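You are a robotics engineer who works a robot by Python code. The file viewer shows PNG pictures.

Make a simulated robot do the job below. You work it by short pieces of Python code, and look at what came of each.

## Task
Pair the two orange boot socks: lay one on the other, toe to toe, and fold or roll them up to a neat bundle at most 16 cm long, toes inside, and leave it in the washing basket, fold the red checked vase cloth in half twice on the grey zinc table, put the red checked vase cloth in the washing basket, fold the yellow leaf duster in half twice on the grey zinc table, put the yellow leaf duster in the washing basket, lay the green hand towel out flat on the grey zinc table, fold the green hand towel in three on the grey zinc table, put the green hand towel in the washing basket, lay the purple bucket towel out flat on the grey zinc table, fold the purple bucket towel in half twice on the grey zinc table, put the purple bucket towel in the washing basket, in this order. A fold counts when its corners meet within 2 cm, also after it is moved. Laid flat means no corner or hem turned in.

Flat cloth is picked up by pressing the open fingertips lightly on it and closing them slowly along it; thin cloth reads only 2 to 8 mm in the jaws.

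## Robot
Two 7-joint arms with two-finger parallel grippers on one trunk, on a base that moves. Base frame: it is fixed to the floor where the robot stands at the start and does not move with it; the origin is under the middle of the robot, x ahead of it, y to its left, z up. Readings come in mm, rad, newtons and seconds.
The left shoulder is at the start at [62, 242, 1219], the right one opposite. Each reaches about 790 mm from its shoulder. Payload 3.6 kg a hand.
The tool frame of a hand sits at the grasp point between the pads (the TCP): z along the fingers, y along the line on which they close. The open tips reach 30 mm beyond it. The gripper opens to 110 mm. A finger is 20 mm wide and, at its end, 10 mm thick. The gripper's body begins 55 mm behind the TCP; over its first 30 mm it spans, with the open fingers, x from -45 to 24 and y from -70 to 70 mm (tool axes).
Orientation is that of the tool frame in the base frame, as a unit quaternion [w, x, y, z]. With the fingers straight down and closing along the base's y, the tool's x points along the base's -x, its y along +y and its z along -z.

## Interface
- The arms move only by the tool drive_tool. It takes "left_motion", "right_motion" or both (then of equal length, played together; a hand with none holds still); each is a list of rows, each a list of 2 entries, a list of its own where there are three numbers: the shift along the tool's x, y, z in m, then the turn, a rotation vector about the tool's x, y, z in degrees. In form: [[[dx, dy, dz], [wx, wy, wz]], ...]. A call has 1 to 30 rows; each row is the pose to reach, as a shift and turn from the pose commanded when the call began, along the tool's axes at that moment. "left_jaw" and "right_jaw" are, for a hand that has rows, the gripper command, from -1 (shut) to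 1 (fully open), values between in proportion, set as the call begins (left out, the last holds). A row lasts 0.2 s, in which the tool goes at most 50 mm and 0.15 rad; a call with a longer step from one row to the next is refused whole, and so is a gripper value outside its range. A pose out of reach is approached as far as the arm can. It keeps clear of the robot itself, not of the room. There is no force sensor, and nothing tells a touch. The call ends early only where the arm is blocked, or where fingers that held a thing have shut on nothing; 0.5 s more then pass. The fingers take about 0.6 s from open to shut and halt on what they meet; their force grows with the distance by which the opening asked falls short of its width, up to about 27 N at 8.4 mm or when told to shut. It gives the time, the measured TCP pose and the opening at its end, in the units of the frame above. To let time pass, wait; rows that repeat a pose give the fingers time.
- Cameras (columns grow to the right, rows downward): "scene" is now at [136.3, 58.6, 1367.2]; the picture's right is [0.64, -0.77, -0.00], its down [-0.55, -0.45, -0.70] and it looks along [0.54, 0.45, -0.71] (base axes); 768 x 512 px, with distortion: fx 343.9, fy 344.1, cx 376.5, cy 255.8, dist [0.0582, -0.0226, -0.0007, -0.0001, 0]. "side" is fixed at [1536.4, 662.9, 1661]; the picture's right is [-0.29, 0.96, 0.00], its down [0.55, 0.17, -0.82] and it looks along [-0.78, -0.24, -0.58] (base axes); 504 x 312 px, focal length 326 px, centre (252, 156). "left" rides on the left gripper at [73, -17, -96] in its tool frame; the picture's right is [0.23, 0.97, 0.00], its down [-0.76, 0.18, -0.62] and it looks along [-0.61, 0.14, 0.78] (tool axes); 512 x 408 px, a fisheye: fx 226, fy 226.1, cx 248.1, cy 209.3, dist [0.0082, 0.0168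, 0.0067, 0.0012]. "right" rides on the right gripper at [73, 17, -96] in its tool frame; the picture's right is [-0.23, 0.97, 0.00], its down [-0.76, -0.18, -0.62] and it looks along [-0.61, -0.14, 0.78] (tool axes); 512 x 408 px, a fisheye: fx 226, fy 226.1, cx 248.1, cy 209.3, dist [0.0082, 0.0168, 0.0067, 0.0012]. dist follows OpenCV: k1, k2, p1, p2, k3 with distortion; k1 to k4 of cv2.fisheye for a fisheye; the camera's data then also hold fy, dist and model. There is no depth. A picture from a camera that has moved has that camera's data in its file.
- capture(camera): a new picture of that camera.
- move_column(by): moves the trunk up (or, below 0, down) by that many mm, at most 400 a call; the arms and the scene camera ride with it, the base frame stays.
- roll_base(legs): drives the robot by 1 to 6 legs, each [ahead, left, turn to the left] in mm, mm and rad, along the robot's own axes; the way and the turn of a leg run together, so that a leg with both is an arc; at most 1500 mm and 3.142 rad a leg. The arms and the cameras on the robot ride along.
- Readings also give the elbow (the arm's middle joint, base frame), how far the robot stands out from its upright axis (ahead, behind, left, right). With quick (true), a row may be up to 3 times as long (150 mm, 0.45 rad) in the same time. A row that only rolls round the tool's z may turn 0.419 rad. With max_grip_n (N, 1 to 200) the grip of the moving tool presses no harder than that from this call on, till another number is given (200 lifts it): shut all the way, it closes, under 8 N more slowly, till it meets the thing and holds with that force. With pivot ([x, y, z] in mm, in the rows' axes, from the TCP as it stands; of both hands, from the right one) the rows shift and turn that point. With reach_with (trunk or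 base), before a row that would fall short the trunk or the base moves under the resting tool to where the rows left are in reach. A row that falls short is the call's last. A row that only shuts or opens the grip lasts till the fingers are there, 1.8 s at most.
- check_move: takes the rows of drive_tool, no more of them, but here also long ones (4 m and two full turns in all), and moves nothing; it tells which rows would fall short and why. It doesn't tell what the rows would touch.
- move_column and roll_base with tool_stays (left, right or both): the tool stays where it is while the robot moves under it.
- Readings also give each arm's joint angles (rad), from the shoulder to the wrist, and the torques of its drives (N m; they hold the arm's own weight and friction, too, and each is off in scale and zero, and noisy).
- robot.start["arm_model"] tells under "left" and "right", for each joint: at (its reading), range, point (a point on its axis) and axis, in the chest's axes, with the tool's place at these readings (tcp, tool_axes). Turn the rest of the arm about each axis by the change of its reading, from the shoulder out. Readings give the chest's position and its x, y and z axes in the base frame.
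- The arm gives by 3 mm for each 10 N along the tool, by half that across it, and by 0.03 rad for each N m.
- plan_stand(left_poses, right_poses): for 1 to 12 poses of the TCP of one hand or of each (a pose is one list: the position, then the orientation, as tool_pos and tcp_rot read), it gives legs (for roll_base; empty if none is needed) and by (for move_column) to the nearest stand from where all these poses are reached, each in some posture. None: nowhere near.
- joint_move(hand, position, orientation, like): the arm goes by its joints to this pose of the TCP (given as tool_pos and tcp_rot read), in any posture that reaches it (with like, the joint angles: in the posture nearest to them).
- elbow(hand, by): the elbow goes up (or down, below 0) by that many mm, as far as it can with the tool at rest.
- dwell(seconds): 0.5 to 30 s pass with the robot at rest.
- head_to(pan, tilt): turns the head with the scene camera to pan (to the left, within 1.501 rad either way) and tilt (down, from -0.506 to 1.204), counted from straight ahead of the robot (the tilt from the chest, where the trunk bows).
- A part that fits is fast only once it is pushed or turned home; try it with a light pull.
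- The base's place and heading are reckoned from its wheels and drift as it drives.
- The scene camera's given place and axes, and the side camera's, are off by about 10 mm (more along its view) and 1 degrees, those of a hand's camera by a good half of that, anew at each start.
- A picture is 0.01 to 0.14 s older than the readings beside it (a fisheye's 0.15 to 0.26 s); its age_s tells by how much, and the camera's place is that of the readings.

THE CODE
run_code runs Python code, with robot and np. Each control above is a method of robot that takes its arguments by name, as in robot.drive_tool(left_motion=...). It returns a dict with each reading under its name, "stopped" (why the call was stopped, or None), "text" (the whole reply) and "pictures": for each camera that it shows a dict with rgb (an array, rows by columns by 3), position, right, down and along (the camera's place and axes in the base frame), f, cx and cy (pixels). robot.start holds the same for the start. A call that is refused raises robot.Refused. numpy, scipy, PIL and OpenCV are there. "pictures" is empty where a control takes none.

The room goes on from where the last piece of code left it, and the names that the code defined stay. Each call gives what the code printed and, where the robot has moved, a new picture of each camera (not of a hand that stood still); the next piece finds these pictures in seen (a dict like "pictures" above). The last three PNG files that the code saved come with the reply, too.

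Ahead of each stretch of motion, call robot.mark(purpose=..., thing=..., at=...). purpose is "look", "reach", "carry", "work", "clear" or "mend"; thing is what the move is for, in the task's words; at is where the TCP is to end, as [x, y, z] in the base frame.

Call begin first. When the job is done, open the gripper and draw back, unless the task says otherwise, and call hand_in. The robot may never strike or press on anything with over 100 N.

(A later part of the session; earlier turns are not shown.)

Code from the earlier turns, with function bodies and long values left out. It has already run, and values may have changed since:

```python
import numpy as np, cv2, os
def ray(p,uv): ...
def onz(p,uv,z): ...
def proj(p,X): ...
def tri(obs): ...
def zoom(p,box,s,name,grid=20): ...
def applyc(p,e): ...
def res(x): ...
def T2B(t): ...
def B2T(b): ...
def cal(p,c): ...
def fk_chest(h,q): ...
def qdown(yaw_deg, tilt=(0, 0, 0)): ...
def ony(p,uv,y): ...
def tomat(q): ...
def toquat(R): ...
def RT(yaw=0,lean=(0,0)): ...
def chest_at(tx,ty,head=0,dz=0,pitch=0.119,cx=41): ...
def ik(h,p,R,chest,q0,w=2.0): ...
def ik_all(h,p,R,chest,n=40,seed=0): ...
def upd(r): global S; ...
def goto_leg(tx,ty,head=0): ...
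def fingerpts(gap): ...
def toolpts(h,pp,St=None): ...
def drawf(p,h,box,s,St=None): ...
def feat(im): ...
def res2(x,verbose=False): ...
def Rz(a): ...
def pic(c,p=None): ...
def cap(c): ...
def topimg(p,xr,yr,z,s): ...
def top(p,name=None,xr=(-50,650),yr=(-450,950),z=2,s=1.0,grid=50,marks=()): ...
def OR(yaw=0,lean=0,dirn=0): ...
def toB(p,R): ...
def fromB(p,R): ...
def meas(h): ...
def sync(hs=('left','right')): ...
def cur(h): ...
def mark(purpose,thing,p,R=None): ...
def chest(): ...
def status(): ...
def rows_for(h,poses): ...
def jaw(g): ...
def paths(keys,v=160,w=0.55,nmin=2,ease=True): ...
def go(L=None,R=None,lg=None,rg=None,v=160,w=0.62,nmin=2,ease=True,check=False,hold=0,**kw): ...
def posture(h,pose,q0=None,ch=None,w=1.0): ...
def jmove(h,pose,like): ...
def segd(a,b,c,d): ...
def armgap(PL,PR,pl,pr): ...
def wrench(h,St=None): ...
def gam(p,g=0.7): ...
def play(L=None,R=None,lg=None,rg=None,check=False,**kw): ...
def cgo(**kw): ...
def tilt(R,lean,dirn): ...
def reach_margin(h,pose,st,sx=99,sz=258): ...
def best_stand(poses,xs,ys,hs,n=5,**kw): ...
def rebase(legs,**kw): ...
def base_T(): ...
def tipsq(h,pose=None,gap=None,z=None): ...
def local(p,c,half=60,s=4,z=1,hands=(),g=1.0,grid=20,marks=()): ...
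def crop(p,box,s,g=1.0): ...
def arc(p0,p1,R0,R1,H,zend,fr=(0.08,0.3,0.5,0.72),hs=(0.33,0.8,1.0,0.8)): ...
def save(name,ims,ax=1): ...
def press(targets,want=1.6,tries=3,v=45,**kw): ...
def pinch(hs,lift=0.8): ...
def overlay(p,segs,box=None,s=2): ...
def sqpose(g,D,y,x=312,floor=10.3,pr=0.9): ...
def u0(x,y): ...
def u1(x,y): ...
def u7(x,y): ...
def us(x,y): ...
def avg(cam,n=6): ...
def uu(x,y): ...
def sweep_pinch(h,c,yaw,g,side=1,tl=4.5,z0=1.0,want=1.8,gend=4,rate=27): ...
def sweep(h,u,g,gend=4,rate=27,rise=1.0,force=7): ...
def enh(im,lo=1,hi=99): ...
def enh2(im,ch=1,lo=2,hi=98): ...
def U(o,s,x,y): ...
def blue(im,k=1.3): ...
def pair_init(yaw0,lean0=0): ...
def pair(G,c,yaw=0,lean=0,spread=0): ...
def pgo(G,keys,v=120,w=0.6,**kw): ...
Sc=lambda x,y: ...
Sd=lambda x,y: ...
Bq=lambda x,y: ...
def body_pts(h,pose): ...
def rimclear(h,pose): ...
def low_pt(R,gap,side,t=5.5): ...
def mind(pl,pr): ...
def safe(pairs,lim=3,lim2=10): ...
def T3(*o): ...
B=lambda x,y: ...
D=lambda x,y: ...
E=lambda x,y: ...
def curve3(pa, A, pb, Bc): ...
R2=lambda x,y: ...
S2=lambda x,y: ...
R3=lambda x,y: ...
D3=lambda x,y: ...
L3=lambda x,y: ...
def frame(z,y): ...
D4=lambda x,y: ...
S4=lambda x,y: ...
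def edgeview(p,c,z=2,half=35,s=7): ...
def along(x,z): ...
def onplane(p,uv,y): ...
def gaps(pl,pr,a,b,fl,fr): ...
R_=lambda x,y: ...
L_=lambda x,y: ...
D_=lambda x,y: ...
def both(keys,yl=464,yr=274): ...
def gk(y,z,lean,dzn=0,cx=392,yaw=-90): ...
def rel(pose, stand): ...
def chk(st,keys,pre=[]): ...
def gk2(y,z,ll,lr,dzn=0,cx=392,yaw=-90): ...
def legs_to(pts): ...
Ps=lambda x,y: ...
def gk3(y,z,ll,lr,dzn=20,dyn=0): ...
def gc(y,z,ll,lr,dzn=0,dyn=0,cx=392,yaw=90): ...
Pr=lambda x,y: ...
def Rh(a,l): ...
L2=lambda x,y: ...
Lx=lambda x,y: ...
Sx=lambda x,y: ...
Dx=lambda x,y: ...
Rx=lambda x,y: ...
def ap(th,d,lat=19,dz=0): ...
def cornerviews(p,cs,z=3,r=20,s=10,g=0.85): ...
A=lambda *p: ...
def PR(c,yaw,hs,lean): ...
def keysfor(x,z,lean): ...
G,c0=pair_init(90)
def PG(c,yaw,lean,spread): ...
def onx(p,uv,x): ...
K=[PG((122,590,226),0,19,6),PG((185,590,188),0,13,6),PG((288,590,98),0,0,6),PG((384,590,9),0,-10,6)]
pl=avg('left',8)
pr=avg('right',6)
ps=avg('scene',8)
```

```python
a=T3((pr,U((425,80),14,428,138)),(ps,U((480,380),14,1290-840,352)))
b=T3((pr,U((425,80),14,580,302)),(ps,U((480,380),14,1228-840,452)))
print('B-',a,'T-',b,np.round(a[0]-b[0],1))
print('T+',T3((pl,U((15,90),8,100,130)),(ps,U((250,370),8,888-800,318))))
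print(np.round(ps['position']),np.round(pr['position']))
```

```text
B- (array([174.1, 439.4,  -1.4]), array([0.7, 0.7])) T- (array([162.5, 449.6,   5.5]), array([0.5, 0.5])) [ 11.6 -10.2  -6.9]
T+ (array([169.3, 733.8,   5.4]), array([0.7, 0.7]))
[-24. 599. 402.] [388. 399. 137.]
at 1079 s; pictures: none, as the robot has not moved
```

```python
am=robot.start['arm_model']['left']; print(np.round(am['range'],2))
def tryK(K,v=120):
    o=paths({'left':[k[0] for k in K],'right':[k[1] for k in K]},v,0.55); n=len(o['left']); st=max(1,int(np.ceil(n/30))); idx=list(range(n-1,-1,-st))[::-1]
    t=robot.check_move(left_motion=rows_for('left',[o['left'][i] for i in idx]),right_motion=rows_for('right',[o['right'][i] for i in idx]))['text']
    return len(idx),t[:420].replace('\n',' | ')
for x,z,lean in [(110,235,0),(110,235,-10),(110,235,-20),(110,235,-30),(60,235,-20),(60,235,-30),(160,235,-15)]:
    K=[PG((300,590,110),0,-10,6),PG((200,590,200),0,lean*0.7,6),PG((x,590,z),0,lean,6)]
    print(x,z,lean,tryK(K))
```

```text
[[-1.15  2.97]
 [-0.4   2.57]
 [-2.57  2.57]
 [ 0.03  2.51]
 [-2.86  2.86]
 [-2.86  2.86]
 [-3.    3.  ]]
110 235 0 (17, 'right hand would fall short: row 17 (row 17: joint 5 at its end (1 is at the shoulder); short by 13.0 mm and 0.017 rad; another posture of the arm reaches the last pose; with reach_with the robot looks for a place from which the rows are in reach)')
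110 235 -10 (17, 'left hand would fall short: row 14, 15, 16, 17 (row 14: joint 5 at its end (1 is at the shoulder); short by 19.0 mm and 0.017 rad; another posture of the arm reaches the last pose; with reach_with the robot looks for a place from which the rows are in reach) | right hand would fall short: row 13, 14, 15, 16, 17 (row 13: joint 5 at its end (1 is at the shoulder); short by 3.0 mm and 0.0 rad; another posture of the arm r')
110 235 -20 (16, 'left hand would fall short: row 11, 12, 13, 14, 15, 16 (row 11: joint 5 at its end (1 is at the shoulder); short by 24.0 mm and 0.017 rad; another posture of the arm reaches the last pose; with reach_with the robot looks for a place from which the rows are in reach) | right hand would fall short: row 10, 11, 12, 13, 14, 15, 16 (row 10: joint 5 at its end (1 is at the shoulder); short by 5.0 mm and 0.0 rad; another post')
110 235 -30 (16, 'left hand would fall short: row 9, 10, 11, 12, 13, 14, 15, 16 (row 9: joint 5 at its end (1 is at the shoulder); short by 5.0 mm and 0.0 rad; another posture of the arm reaches the last pose; with reach_with the robot looks for a place from which the rows are in reach) | right hand would fall short: row 9, 10, 11, 12, 13, 14, 15, 16 (row 9: joint 5 at its end (1 is at the shoulder); short by 8.0 mm and 0.017 rad; anoth')
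60 235 -20 (18, 'left hand would fall short: row 10, 11, 12, 13, 14, 15, 16, 17, 18 (row 10: joint 5 at its end (1 is at the shoulder); short by 4.0 mm and 0.0 rad; another posture of the arm reaches the last pose; with reach_with the robot looks for a place from which the rows are in reach) | right hand would fall short: row 10, 11, 12, 13, 14, 15, 16, 17, 18 (row 10: joint 5 at its end (1 is at the shoulder); short by 8.0 mm and 0.0 ')
60 235 -30 (18, 'left hand would fall short: row 9, 10, 11, 12, 13, 14, 15, 16, 17, 18 (row 9: joint 5 at its end (1 is at the shoulder); short by 6.0 mm and 0.017 rad; another posture of the arm reaches the last pose; with reach_with the robot looks for a place from which the rows are in reach) | right hand would fall short: row 9, 10, 11, 12, 13, 14, 15, 16, 17, 18 (row 9: joint 5 at its end (1 is at the shoulder); short by 9.0 mm an')
160 235 -15 (15, 'left hand would fall short: row 12, 13, 14, 15 (row 12: joint 5 at its end (1 is at the shoulder); short by 5.0 mm and 0.0 rad; another posture of the arm reaches the last pose; with reach_with the robot looks for a place from which the rows are in reach) | right hand would fall short: row 12, 13, 14, 15 (row 12: joint 5 at its end (1 is at the shoulder); short by 11.0 mm and 0.0 rad; another posture of the arm reaches')
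at 1079 s; pictures: scene, side
```

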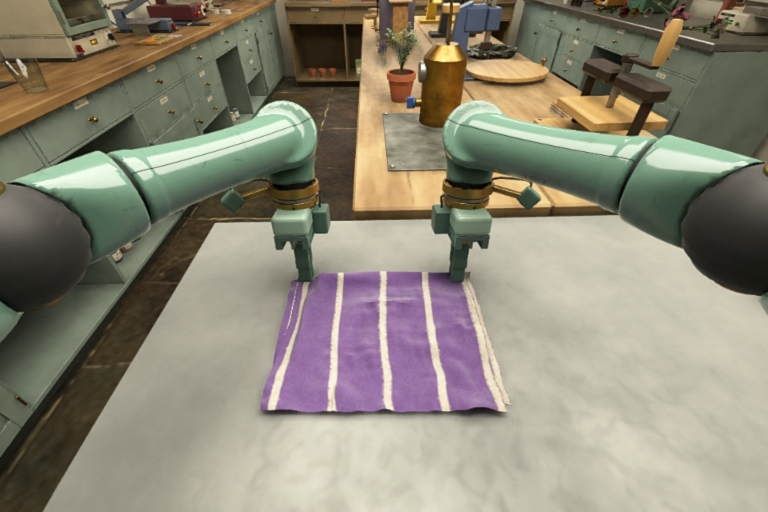

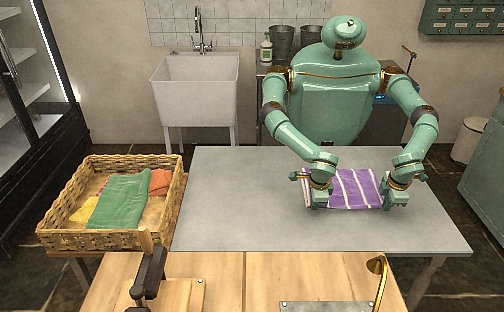

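```python
K=[PG((305,590,95),0,-11,6),PG((225,590,150),0,-12,6)]
mark('mend','purple bucket towel',*PG((62,590,250),0,-22,6)[0])
cgo(L=[k[0] for k in K],R=[k[1] for k in K],v=130,w=0.55)
upd(robot.move_column(by=150)); sync(); status(); print(base_T())
Kh=[PG((120,590,275),0,-18,6),PG((64,590,250),0,-22,6)]
Kl=[PG((82,590,226),0,-22,6),PG((145,590,188),0,-20,6),PG((248,590,98),0,-12,6),PG((345,590,9),0,-4,6)]
print(tryK(Kh+Kl))
```

```text
left tip [226.5 715.3 298. ] err [0. 0. 0.] rot [0. 0. 0.] gap 2.1 q [ 1.99  0.44 -1.73  1.48  2.76 -2.08  0.17] tau [14.7  0.8  4.8 -1.8  0.2 -0.   0.1] el [ 96. 948. 501.]
right tip [227.  463.7 298.5] err [0. 0. 0.] rot [0. 0. 0.] gap 2.3 q [ 2.01  0.48 -1.76  1.48  2.78 -2.09  0.12] tau [15.7 -0.1  7.2 -2.1  0.  -0.1  0. ] el [ 88. 241. 504.]
[-239.2  600.4   -0.3]
(24, 'every row is in reach')
at 1084 s; pictures: scene, right, left, side
```

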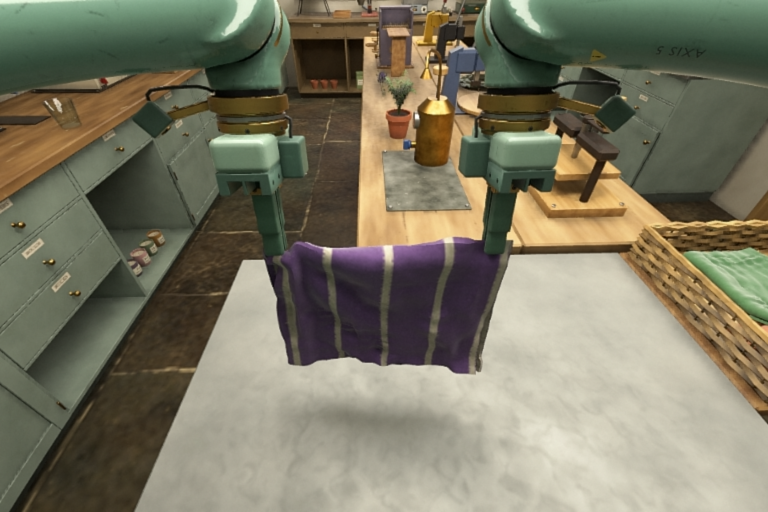

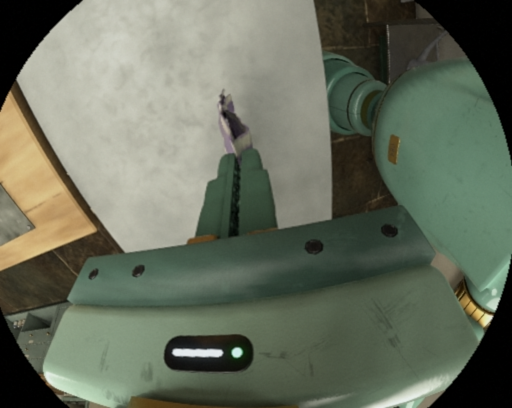

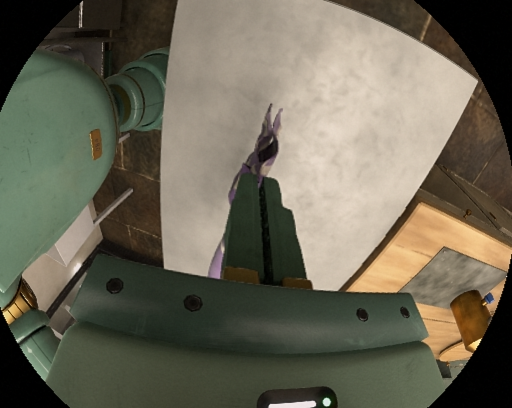

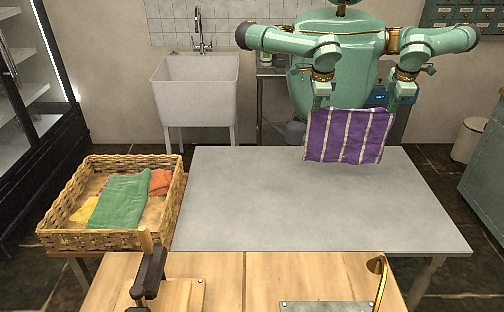

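```python
cgo(L=[k[0] for k in Kh],R=[k[1] for k in Kh],v=110,w=0.55)
status()
for i in range(8): cap('side')
pl=avg('left',3); pr=avg('right',3); ps=avg('scene',3); pd=avg('side',4)
save('a.png',[crop(pl,(240,80,340,190),7,0.5),crop(pr,(160,65,260,175),7,0.5)],1)
save('b.png',[crop(ps,(130,380,630,512),3.2,0.5)],1)
```

```text
left tip [ 62.5 715.5 251.3] err [-1.3 -0.   1.3] rot [0.1 0.2 0.1] gap 2.1 q [ 1.96  0.61 -1.75  2.07  2.74 -1.83  0.41] tau [11.5  0.2  4.2 -1.6  0.4 -0.   0. ] el [ 78. 995. 484.]
right tip [ 63.9 464.2 251.2] err [-0.3 -0.3  1.2] rot [ 0.2 -0.2  0.1] gap 2.3 q [ 1.98  0.67 -1.78  2.1   2.75 -1.84  0.36] tau [11.9 -1.   7.  -1.8  0.2  0.  -0.1] el [ 63. 188. 487.]
at 1091 s; pictures: scene, right, left, side, a.png, b.png
```

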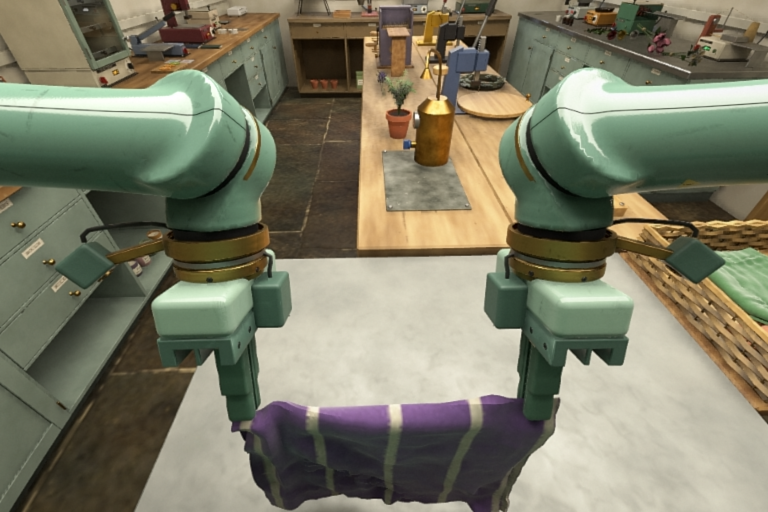

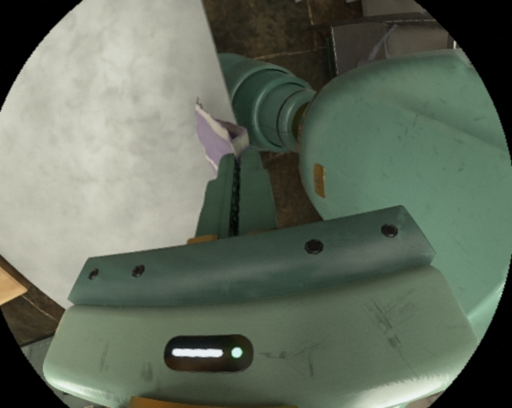

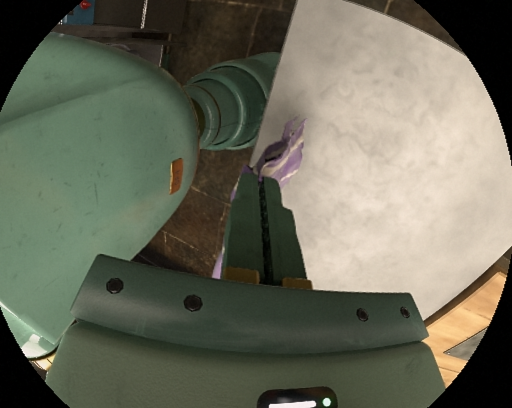

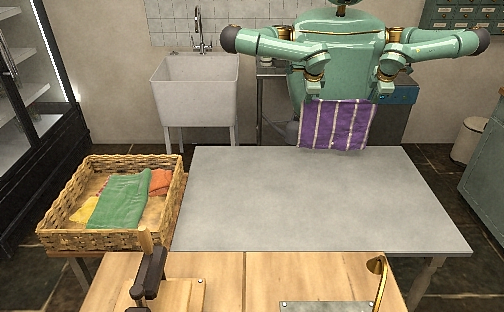

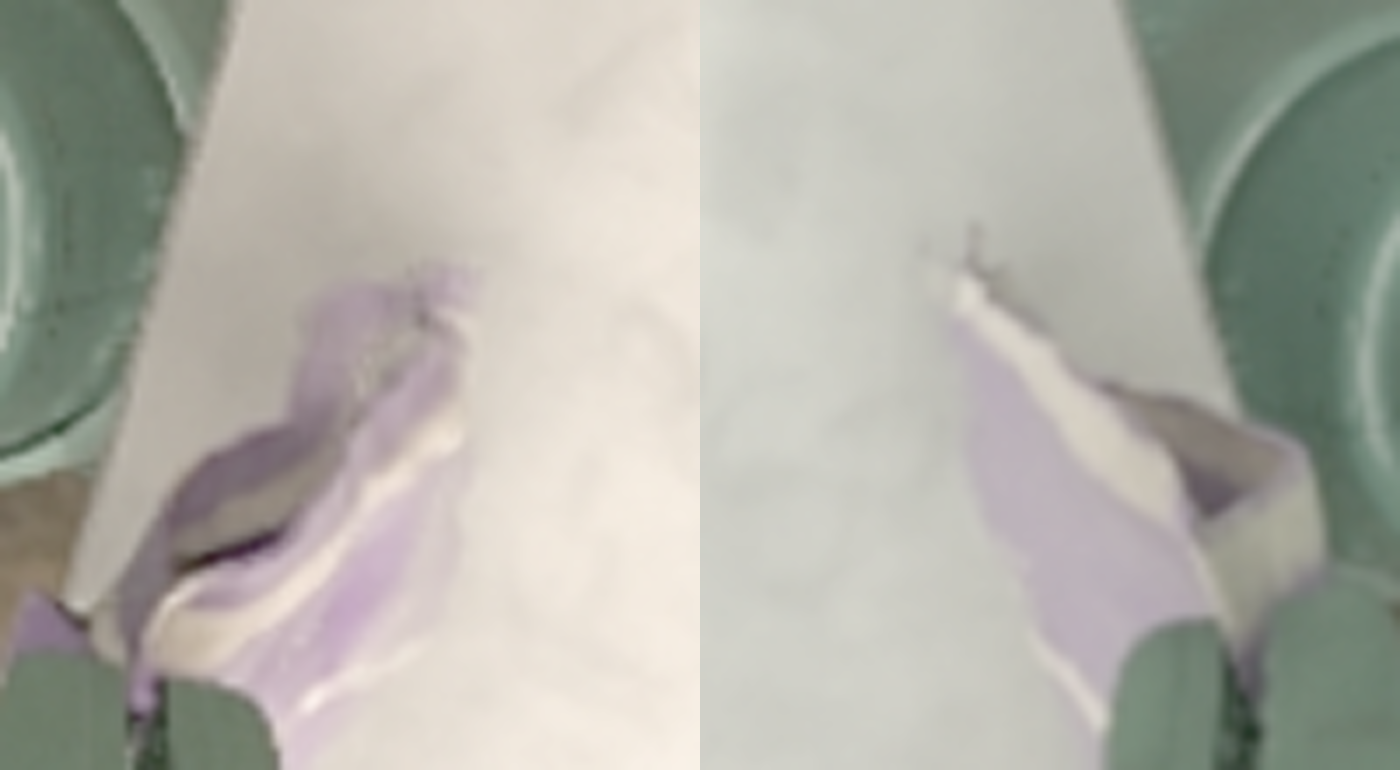

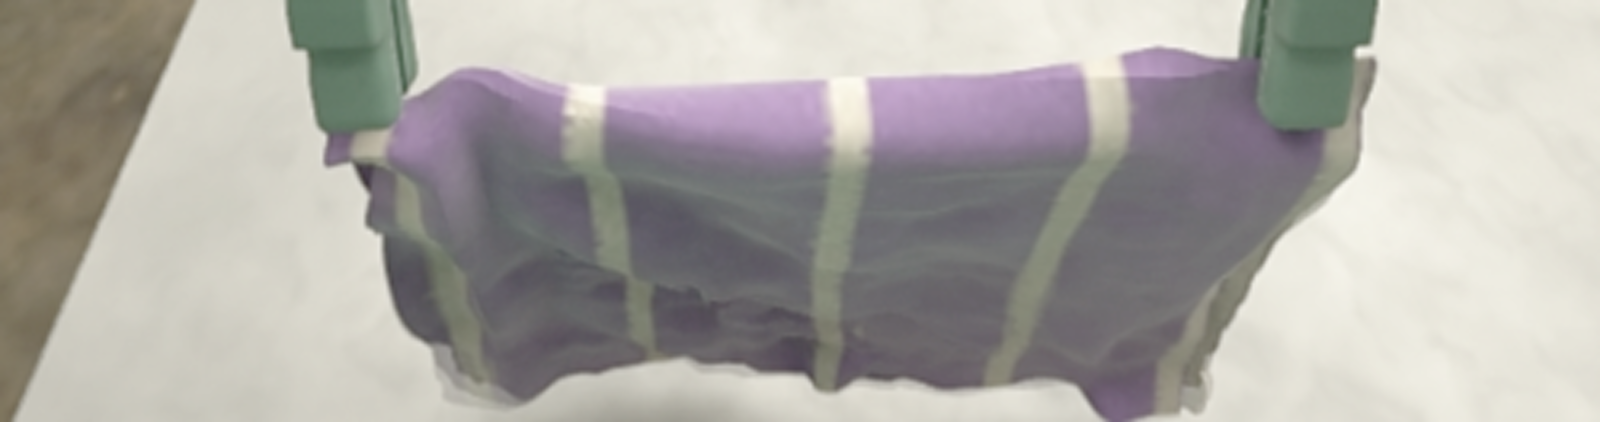

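```python
mark('work','purple bucket towel',*Kl[-1][0])
cgo(L=[k[0] for k in Kl],R=[k[1] for k in Kl],v=110,w=0.55)
status()
pl=avg('left',6); pr=avg('right',6); ps=avg('scene',6)
save('a.png',[top(ps,xr=(90,390),yr=(410,770),z=3,s=4)],1)
save('b.png',[top(pl,xr=(100,380),yr=(660,760),z=2,s=4,grid=20),top(pr,xr=(100,380),yr=(420,520),z=2,s=4,grid=20)],1)
```

```text
left tip [342.4 715.2   9.7] err [-2.4 -0.3  0.7] rot [ 0.   0.2 -0.1] gap 1.8 q [ 1.36  0.11 -1.65  0.68  1.99 -1.6  -0.51] tau [16.4  0.3  2.5  1.5 -0.1  0.1  0.1] el [115. 847. 316.]
right tip [344.8 464.2  11.4] err [-0.4 -0.3  2.4] rot [-0.2 -0.1  0.2] gap 2.3 q [ 1.37  0.15 -1.66  0.7   1.99 -1.59 -0.54] tau [18.2 -0.3  4.5  0.  -0.3  0.1  0. ] el [113. 340. 318.]
at 1095 s; pictures: scene, right, left, side, a.png, b.png
```

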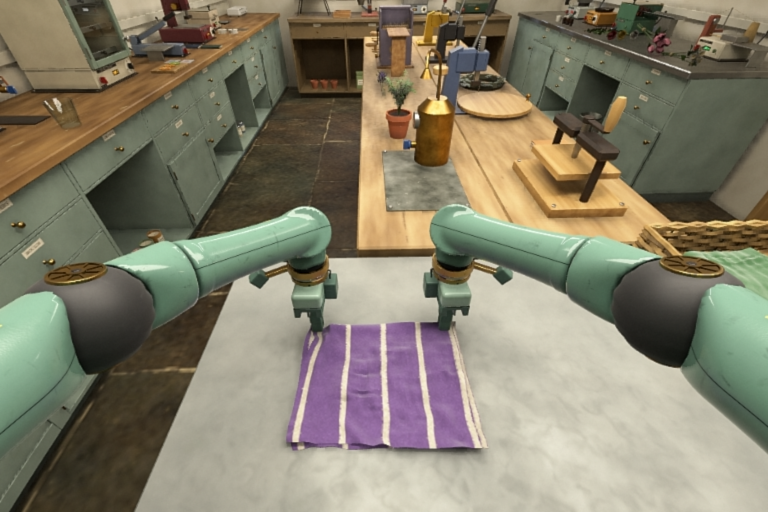

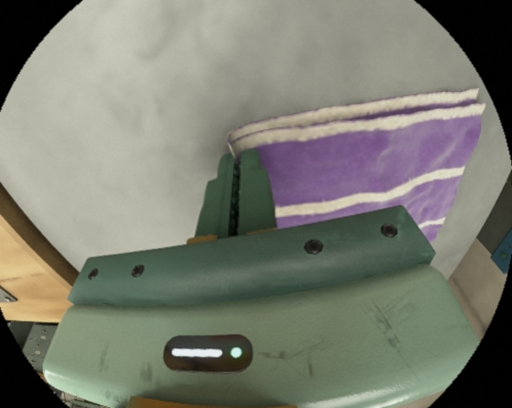

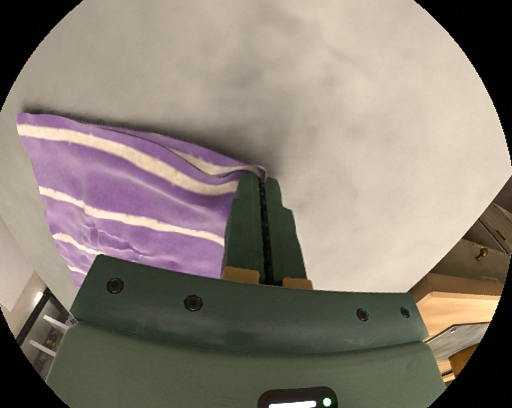

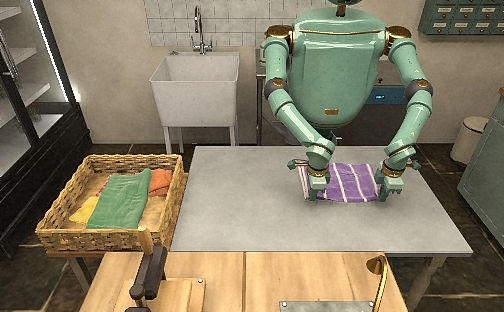

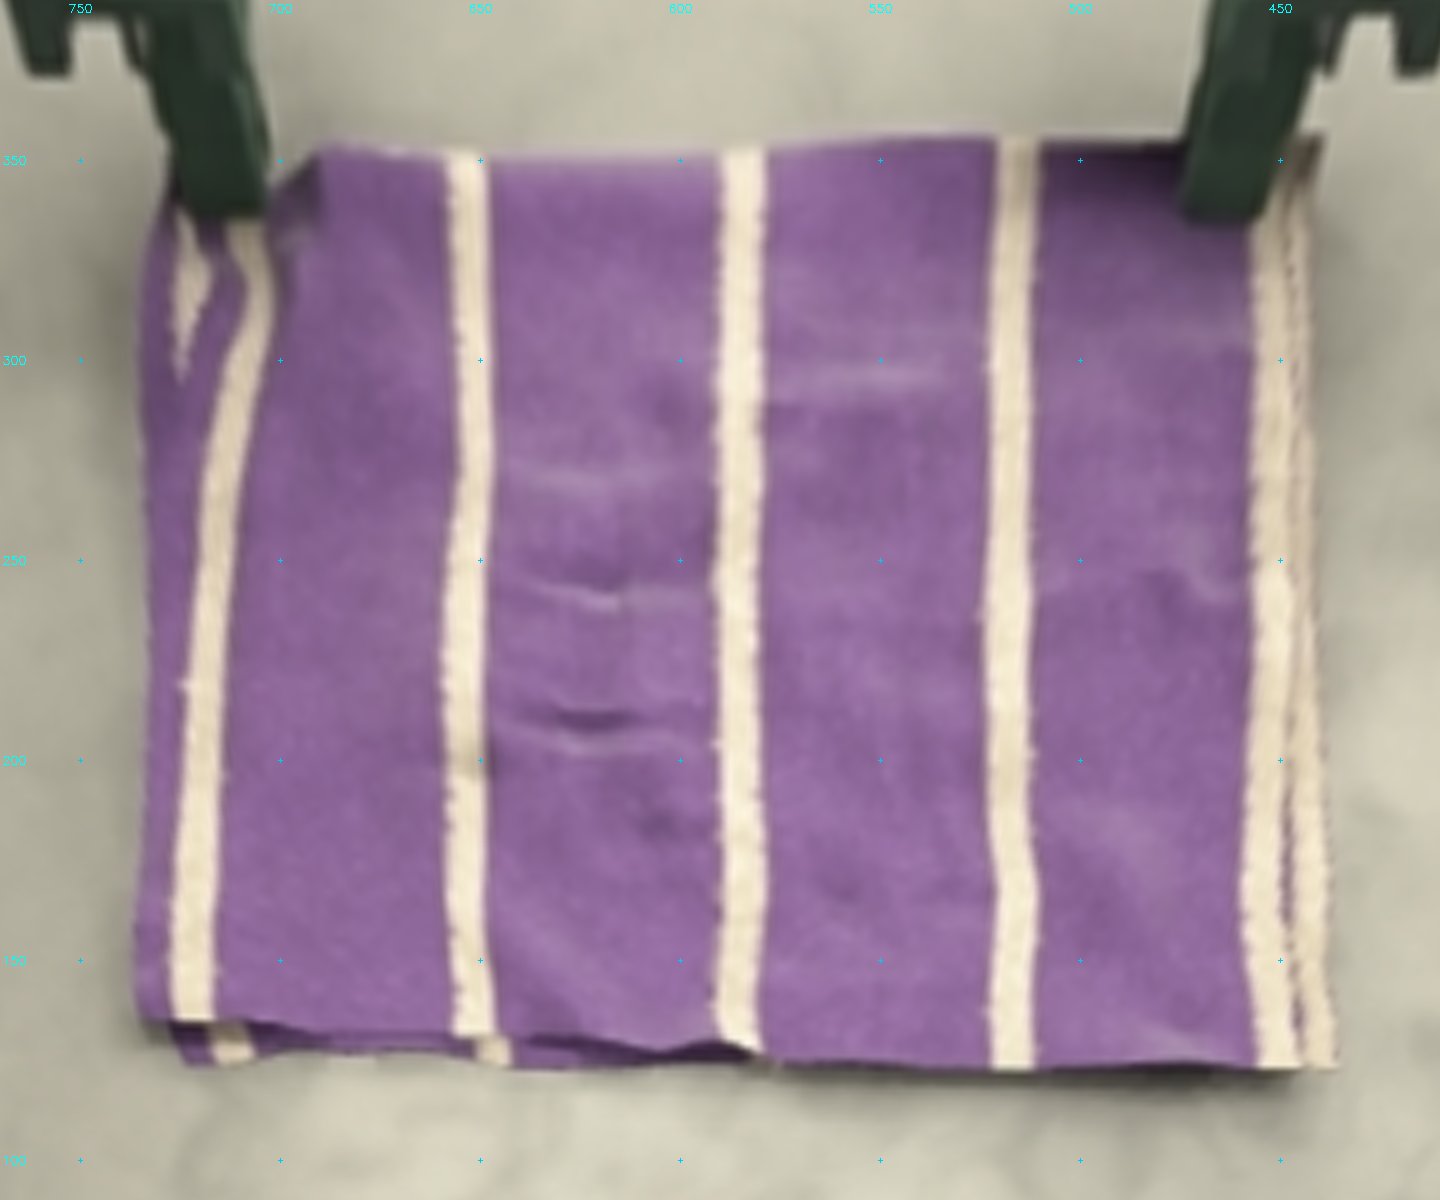

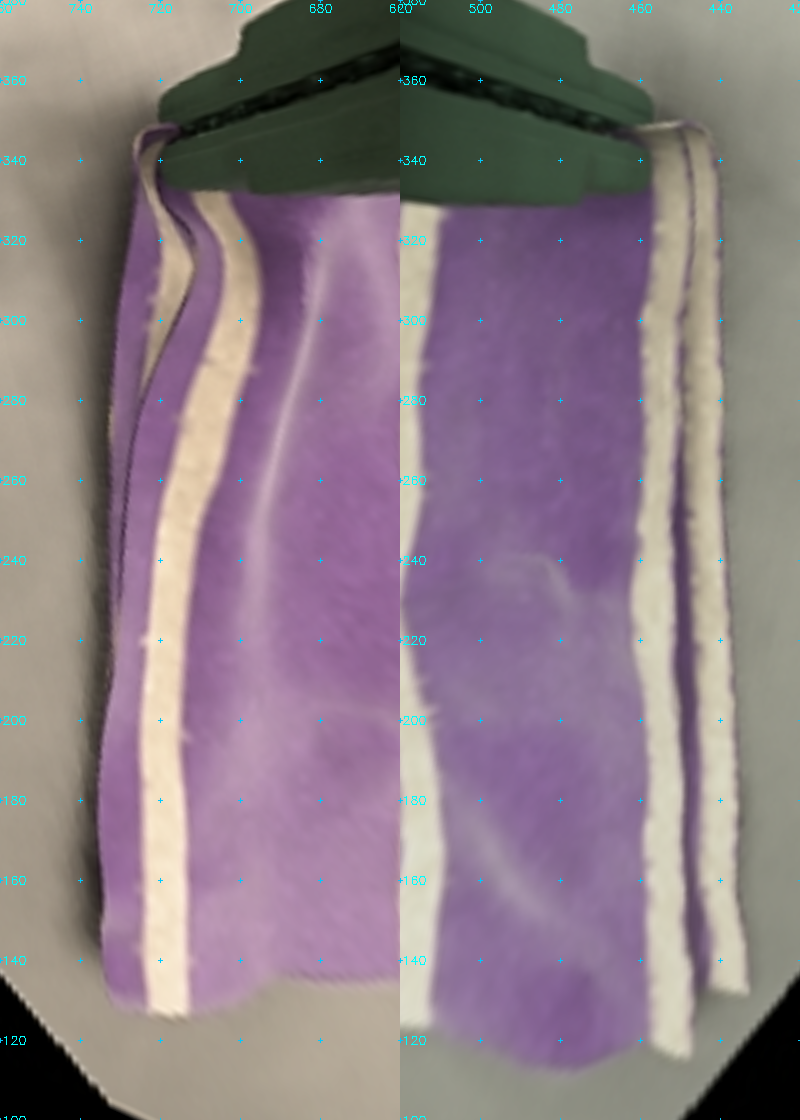

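```python
def PD(c,ll,lr,spread=6,dxl=0):
    l,r=pair(G,c,0,0,spread)
    return (l[0]+[dxl,0,0],tilt(l[1],ll,0)),(r[0],tilt(r[1],lr,0))
Kh=[PD((262,585,100),0,-10),PD((175,565,205),10,-18),PD((125,540,250),18,-22),PD((104,530,252),20,-22)]
Kl=[PD((120,530,227),20,-22),PD((180,530,189),18,-20),PD((280,530,99),12,-8),PD((374,530,10),4,4)]
print(tryK(Kh+Kl))
mark('mend','purple bucket towel',*Kh[-1][0])
cgo(L=[k[0] for k in Kh],R=[k[1] for k in Kh],v=110,w=0.55)
status()
for i in range(10): cap('side')
pl=cap('left'); pr=cap('right'); ps=cap('scene'); pd=avg('side',3)
save('a.png',[crop(ps,(250,330,650,512),4,0.5)],1)
save('b.png',[crop(pd,(265,95,375,175),10,0.8)],1)
```

```text
(16, 'every row is in reach')
left tip [102.6 656.3 252.9] err [-1.1  0.8  0.9] rot [-0.3  0.5  0.1] gap 1.8 q [ 2.08  0.38 -1.74  2.34  2.05 -1.7   0.91] tau [10.   1.6  3.6 -2.6 -0.2 -0.3  0. ] el [ 90. 932. 531.]
right tip [103.6 404.3 253.1] err [-0.6 -0.2  1.1] rot [ 0.2 -0.2 -0.1] gap 2.3 q [ 1.97  0.8  -1.81  1.98  2.79 -2.01  0.24] tau [11.8 -1.8  6.6 -1.9  0.2 -0.1 -0. ] el [ 40. 154. 478.]
at 1101 s; pictures: scene, right, left, side, a.png, b.png
```

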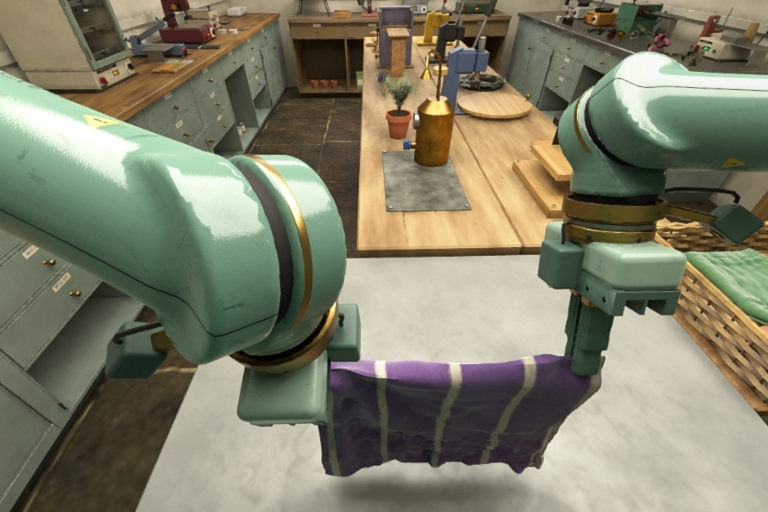

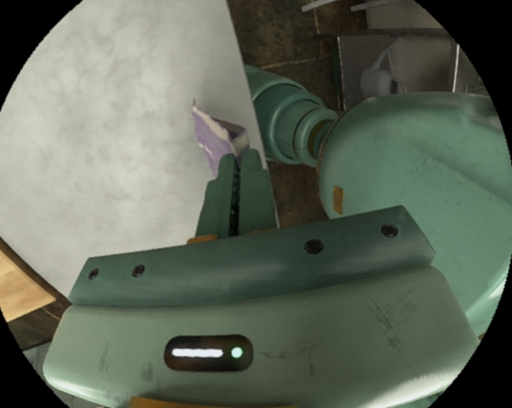

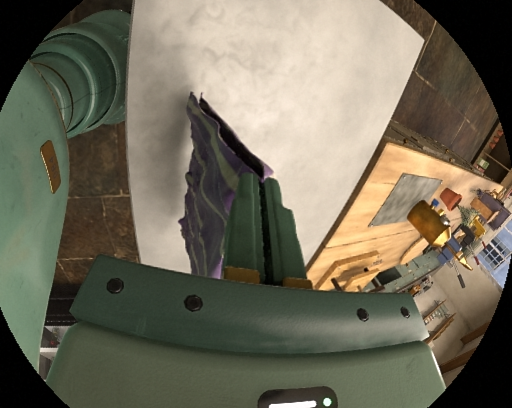

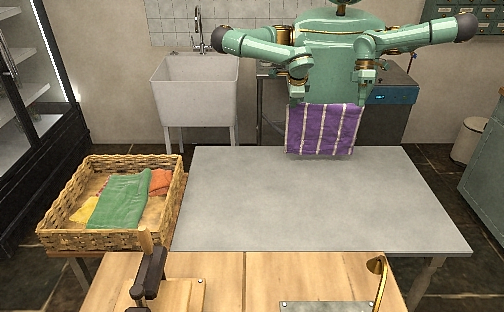

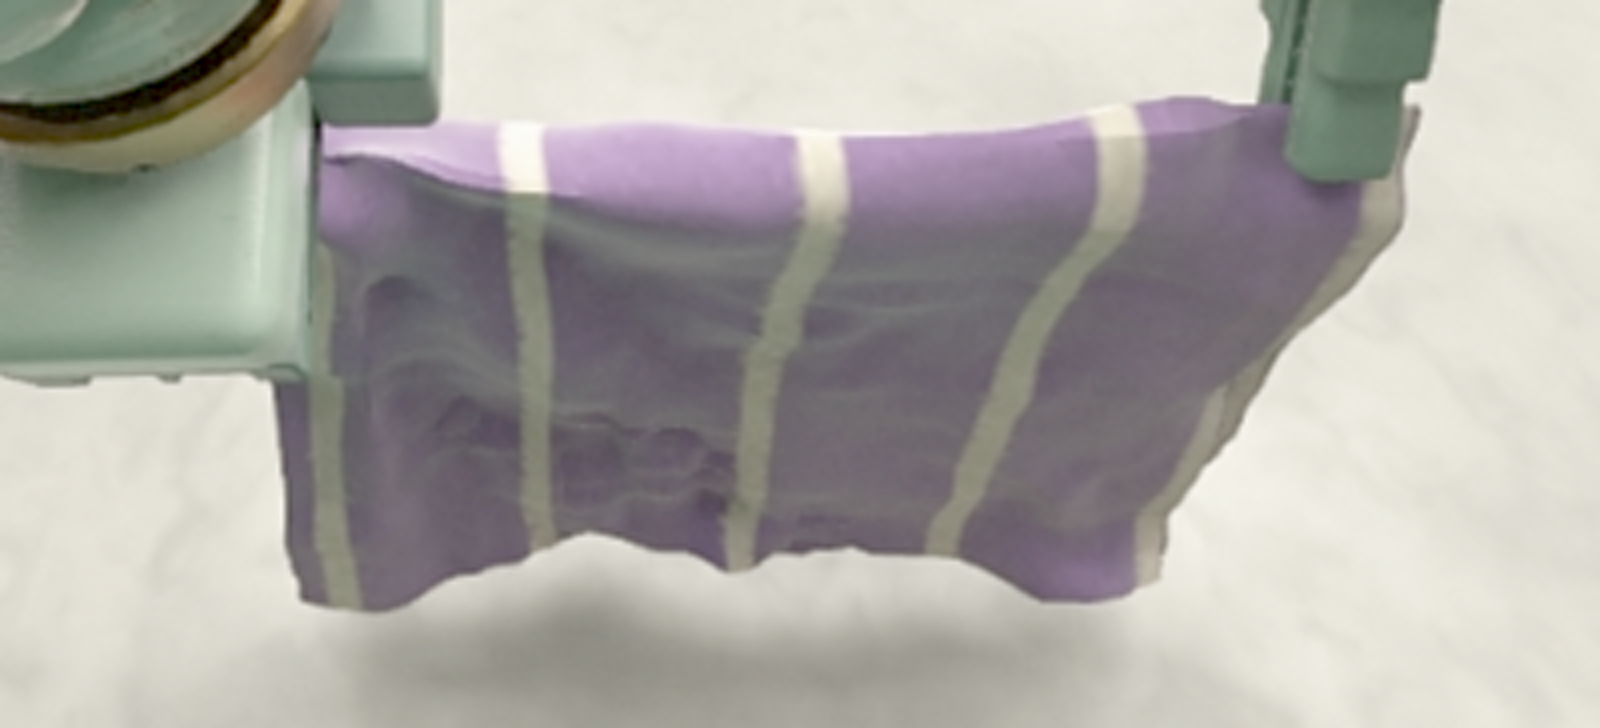

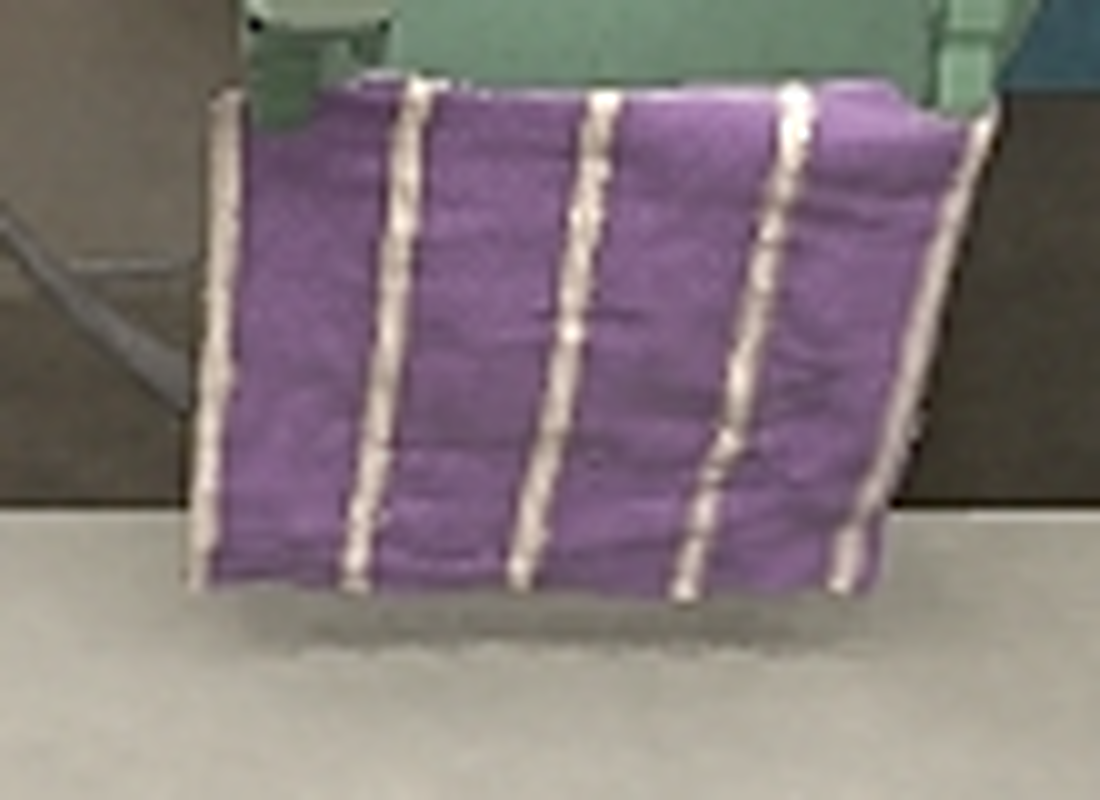

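```python
mark('work','purple bucket towel',*Kl[-1][0])
cgo(L=[k[0] for k in Kl],R=[k[1] for k in Kl],v=110,w=0.55)
status()
pl=avg('left',6); pr=avg('right',6); ps=avg('scene',6)
save('a.png',[top(ps,xr=(120,420),yr=(350,710),z=3,s=4)],1)
save('b.png',[top(pl,xr=(130,410),yr=(600,700),z=2,s=4,grid=20),top(pr,xr=(130,410),yr=(360,460),z=2,s=4,grid=20)],1)
```

```text
left tip [370.8 655.   10.1] err [-2.9 -0.5  0.1] rot [0.2 0.1 0. ] gap 1.8 q [ 1.34 -0.13 -1.62  0.38  1.84 -1.45 -0.6 ] tau [15.9 -0.7  1.7  0.6 -0.   0.   0.1] el [105. 772. 316.]
right tip [373.5 404.   11.6] err [-0.7 -0.5  1.6] rot [0.  0.1 0.2] gap 2.3 q [ 1.34  0.3  -1.59  0.8   1.82 -1.45 -0.63] tau [17.2 -0.5  4.7  0.1 -0.3  0.2 -0. ] el [104. 293. 317.]
at 1105 s; pictures: scene, right, left, side, a.png, b.png
```

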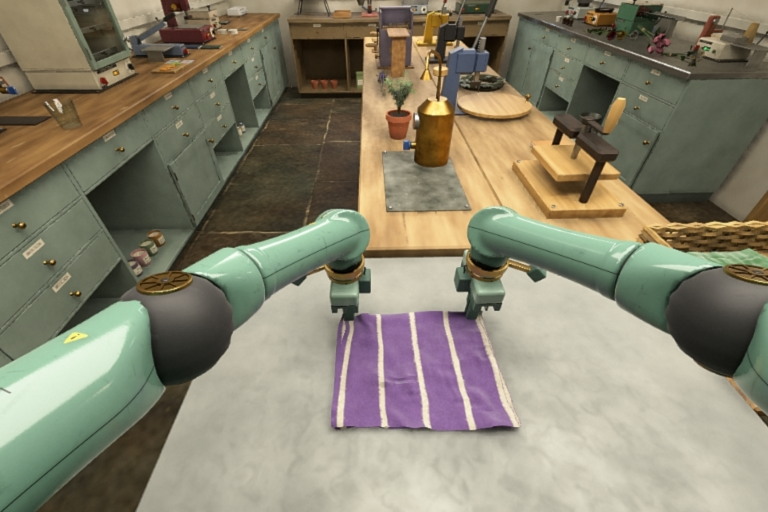

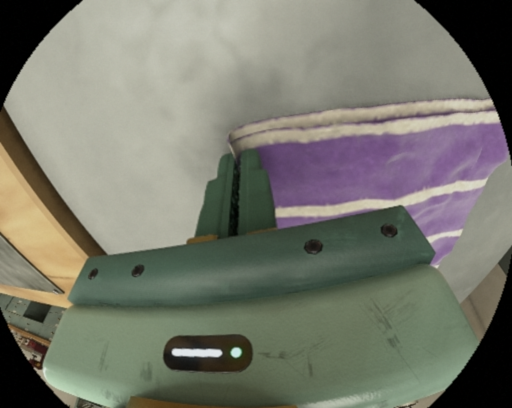

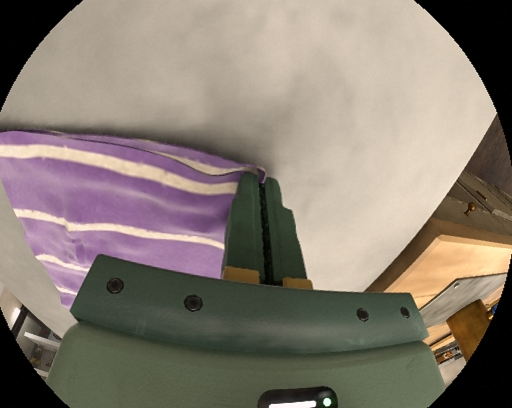

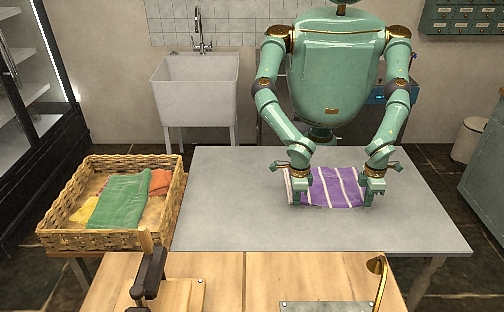

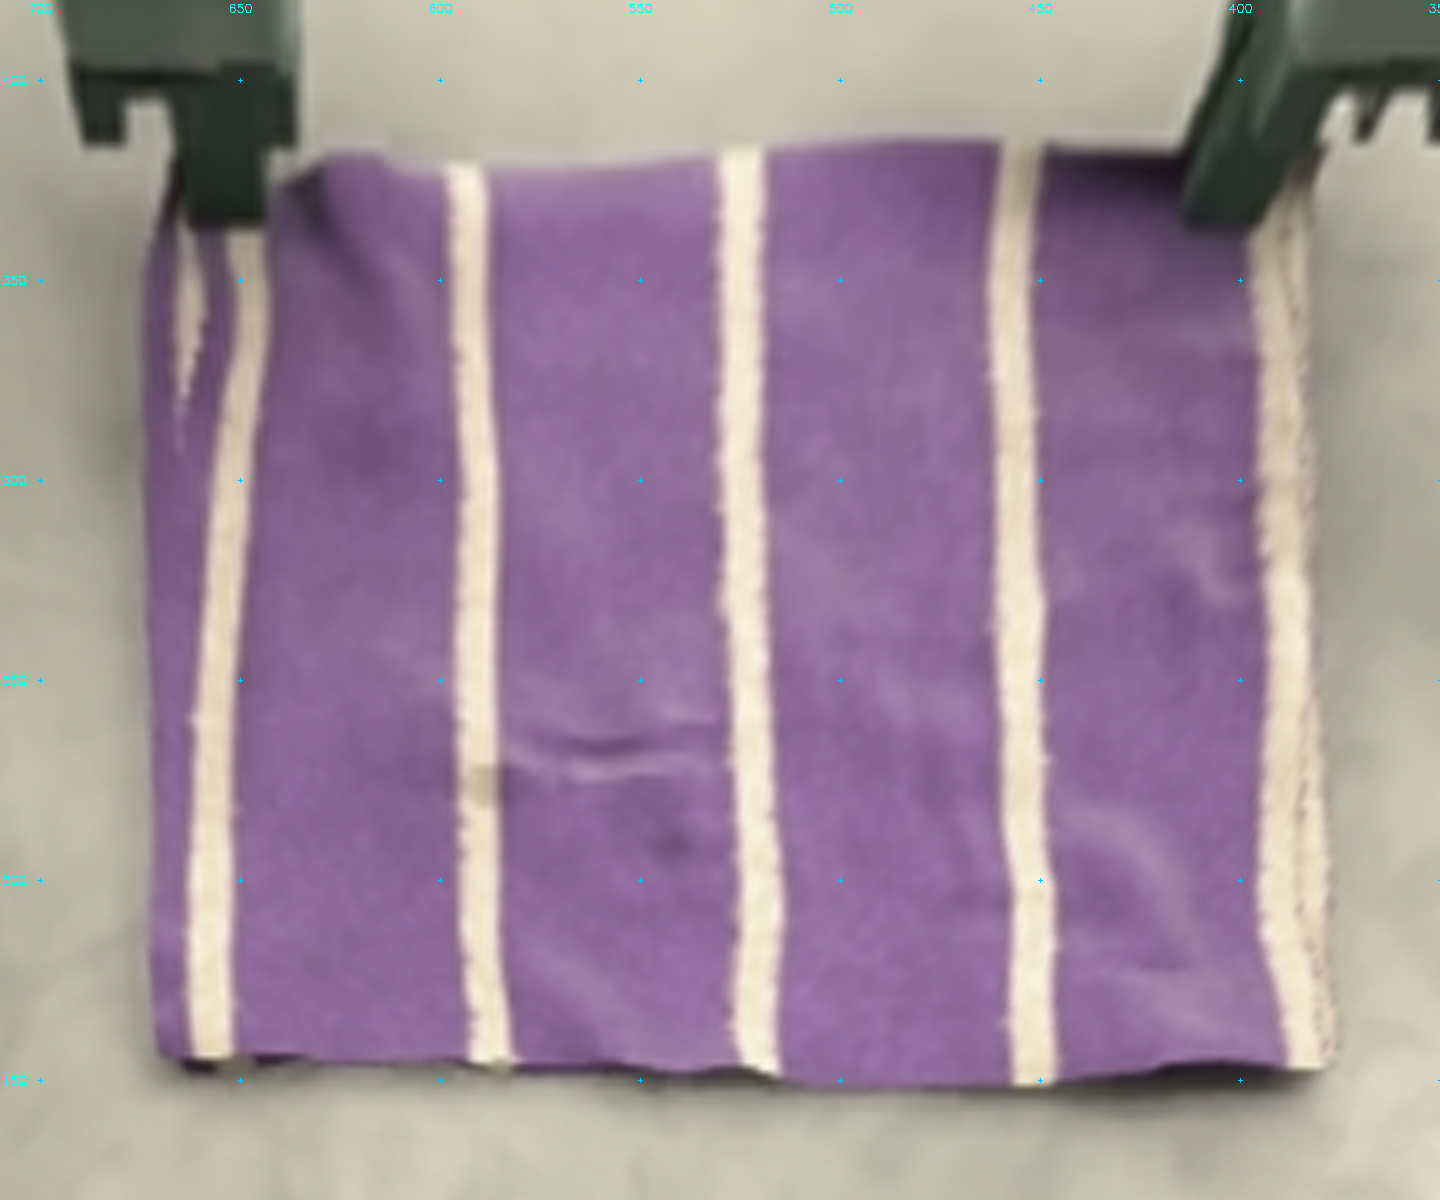

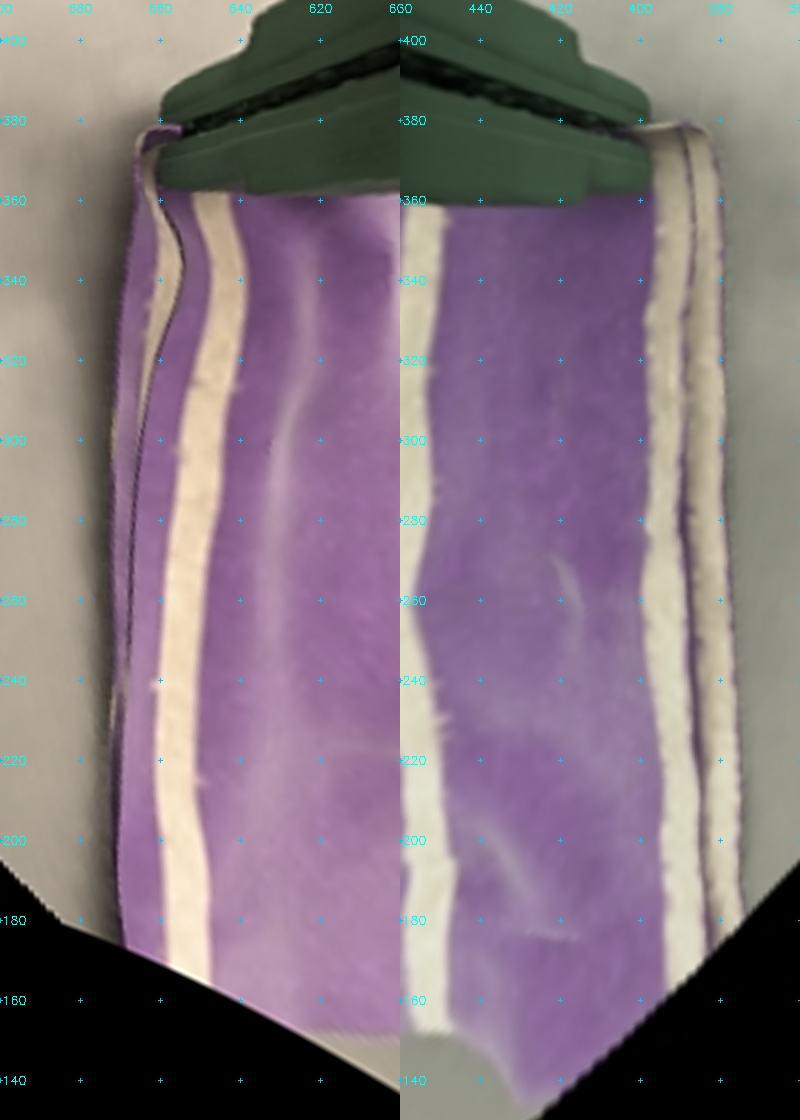

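```python
mark('clear','purple bucket towel',A(330,700,75),OR(-70))
Lk=[(A(373,657,32),OR(-90,2,0)),(A(325,705,78),OR(-66))]
Rk=[(A(375,403,32),OR(90,2,0)),(A(368,385,78),OR(114))]
o=paths({'left':Lk,'right':Rk},110,0.62)
play(L=[cur('left')]*2+o['left'],R=[cur('right')]*2+o['right'],lg=30,rg=30)
status()
ps=avg('scene',6); pl=avg('left',4); pr=avg('right',4); pd=avg('side',6)
save('a.png',[top(ps,xr=(120,420),yr=(350,710),z=3,s=4)],1)
save('b.png',[top(pl,xr=(130,410),yr=(560,700),z=3,s=4,grid=20),top(pr,xr=(130,410),yr=(360,500),z=3,s=4,grid=20)],1)
```

```text
left tip [323.3 704.9  78.6] err [-1.7 -0.1  0.6] rot [-0.1  0.2 -0.1] gap 29.9 q [ 1.49  0.28 -1.66  1.13  1.99 -1.65  0.21] tau [15.7  0.1  4.4  0.9  0.1 -0.   0. ] el [119. 901. 357.]
right tip [367.9 384.8  80.3] err [-0.1 -0.2  2.3] rot [ 0.2 -0.1 -0.2] gap 30.4 q [ 1.45  0.39 -1.55  0.91  1.98 -1.69 -0.95] tau [18.2 -0.4  6.2 -0.2 -0.1 -0.  -0. ] el [106. 267. 350.]
at 1108 s; pictures: scene, right, left, side, a.png, b.png
```

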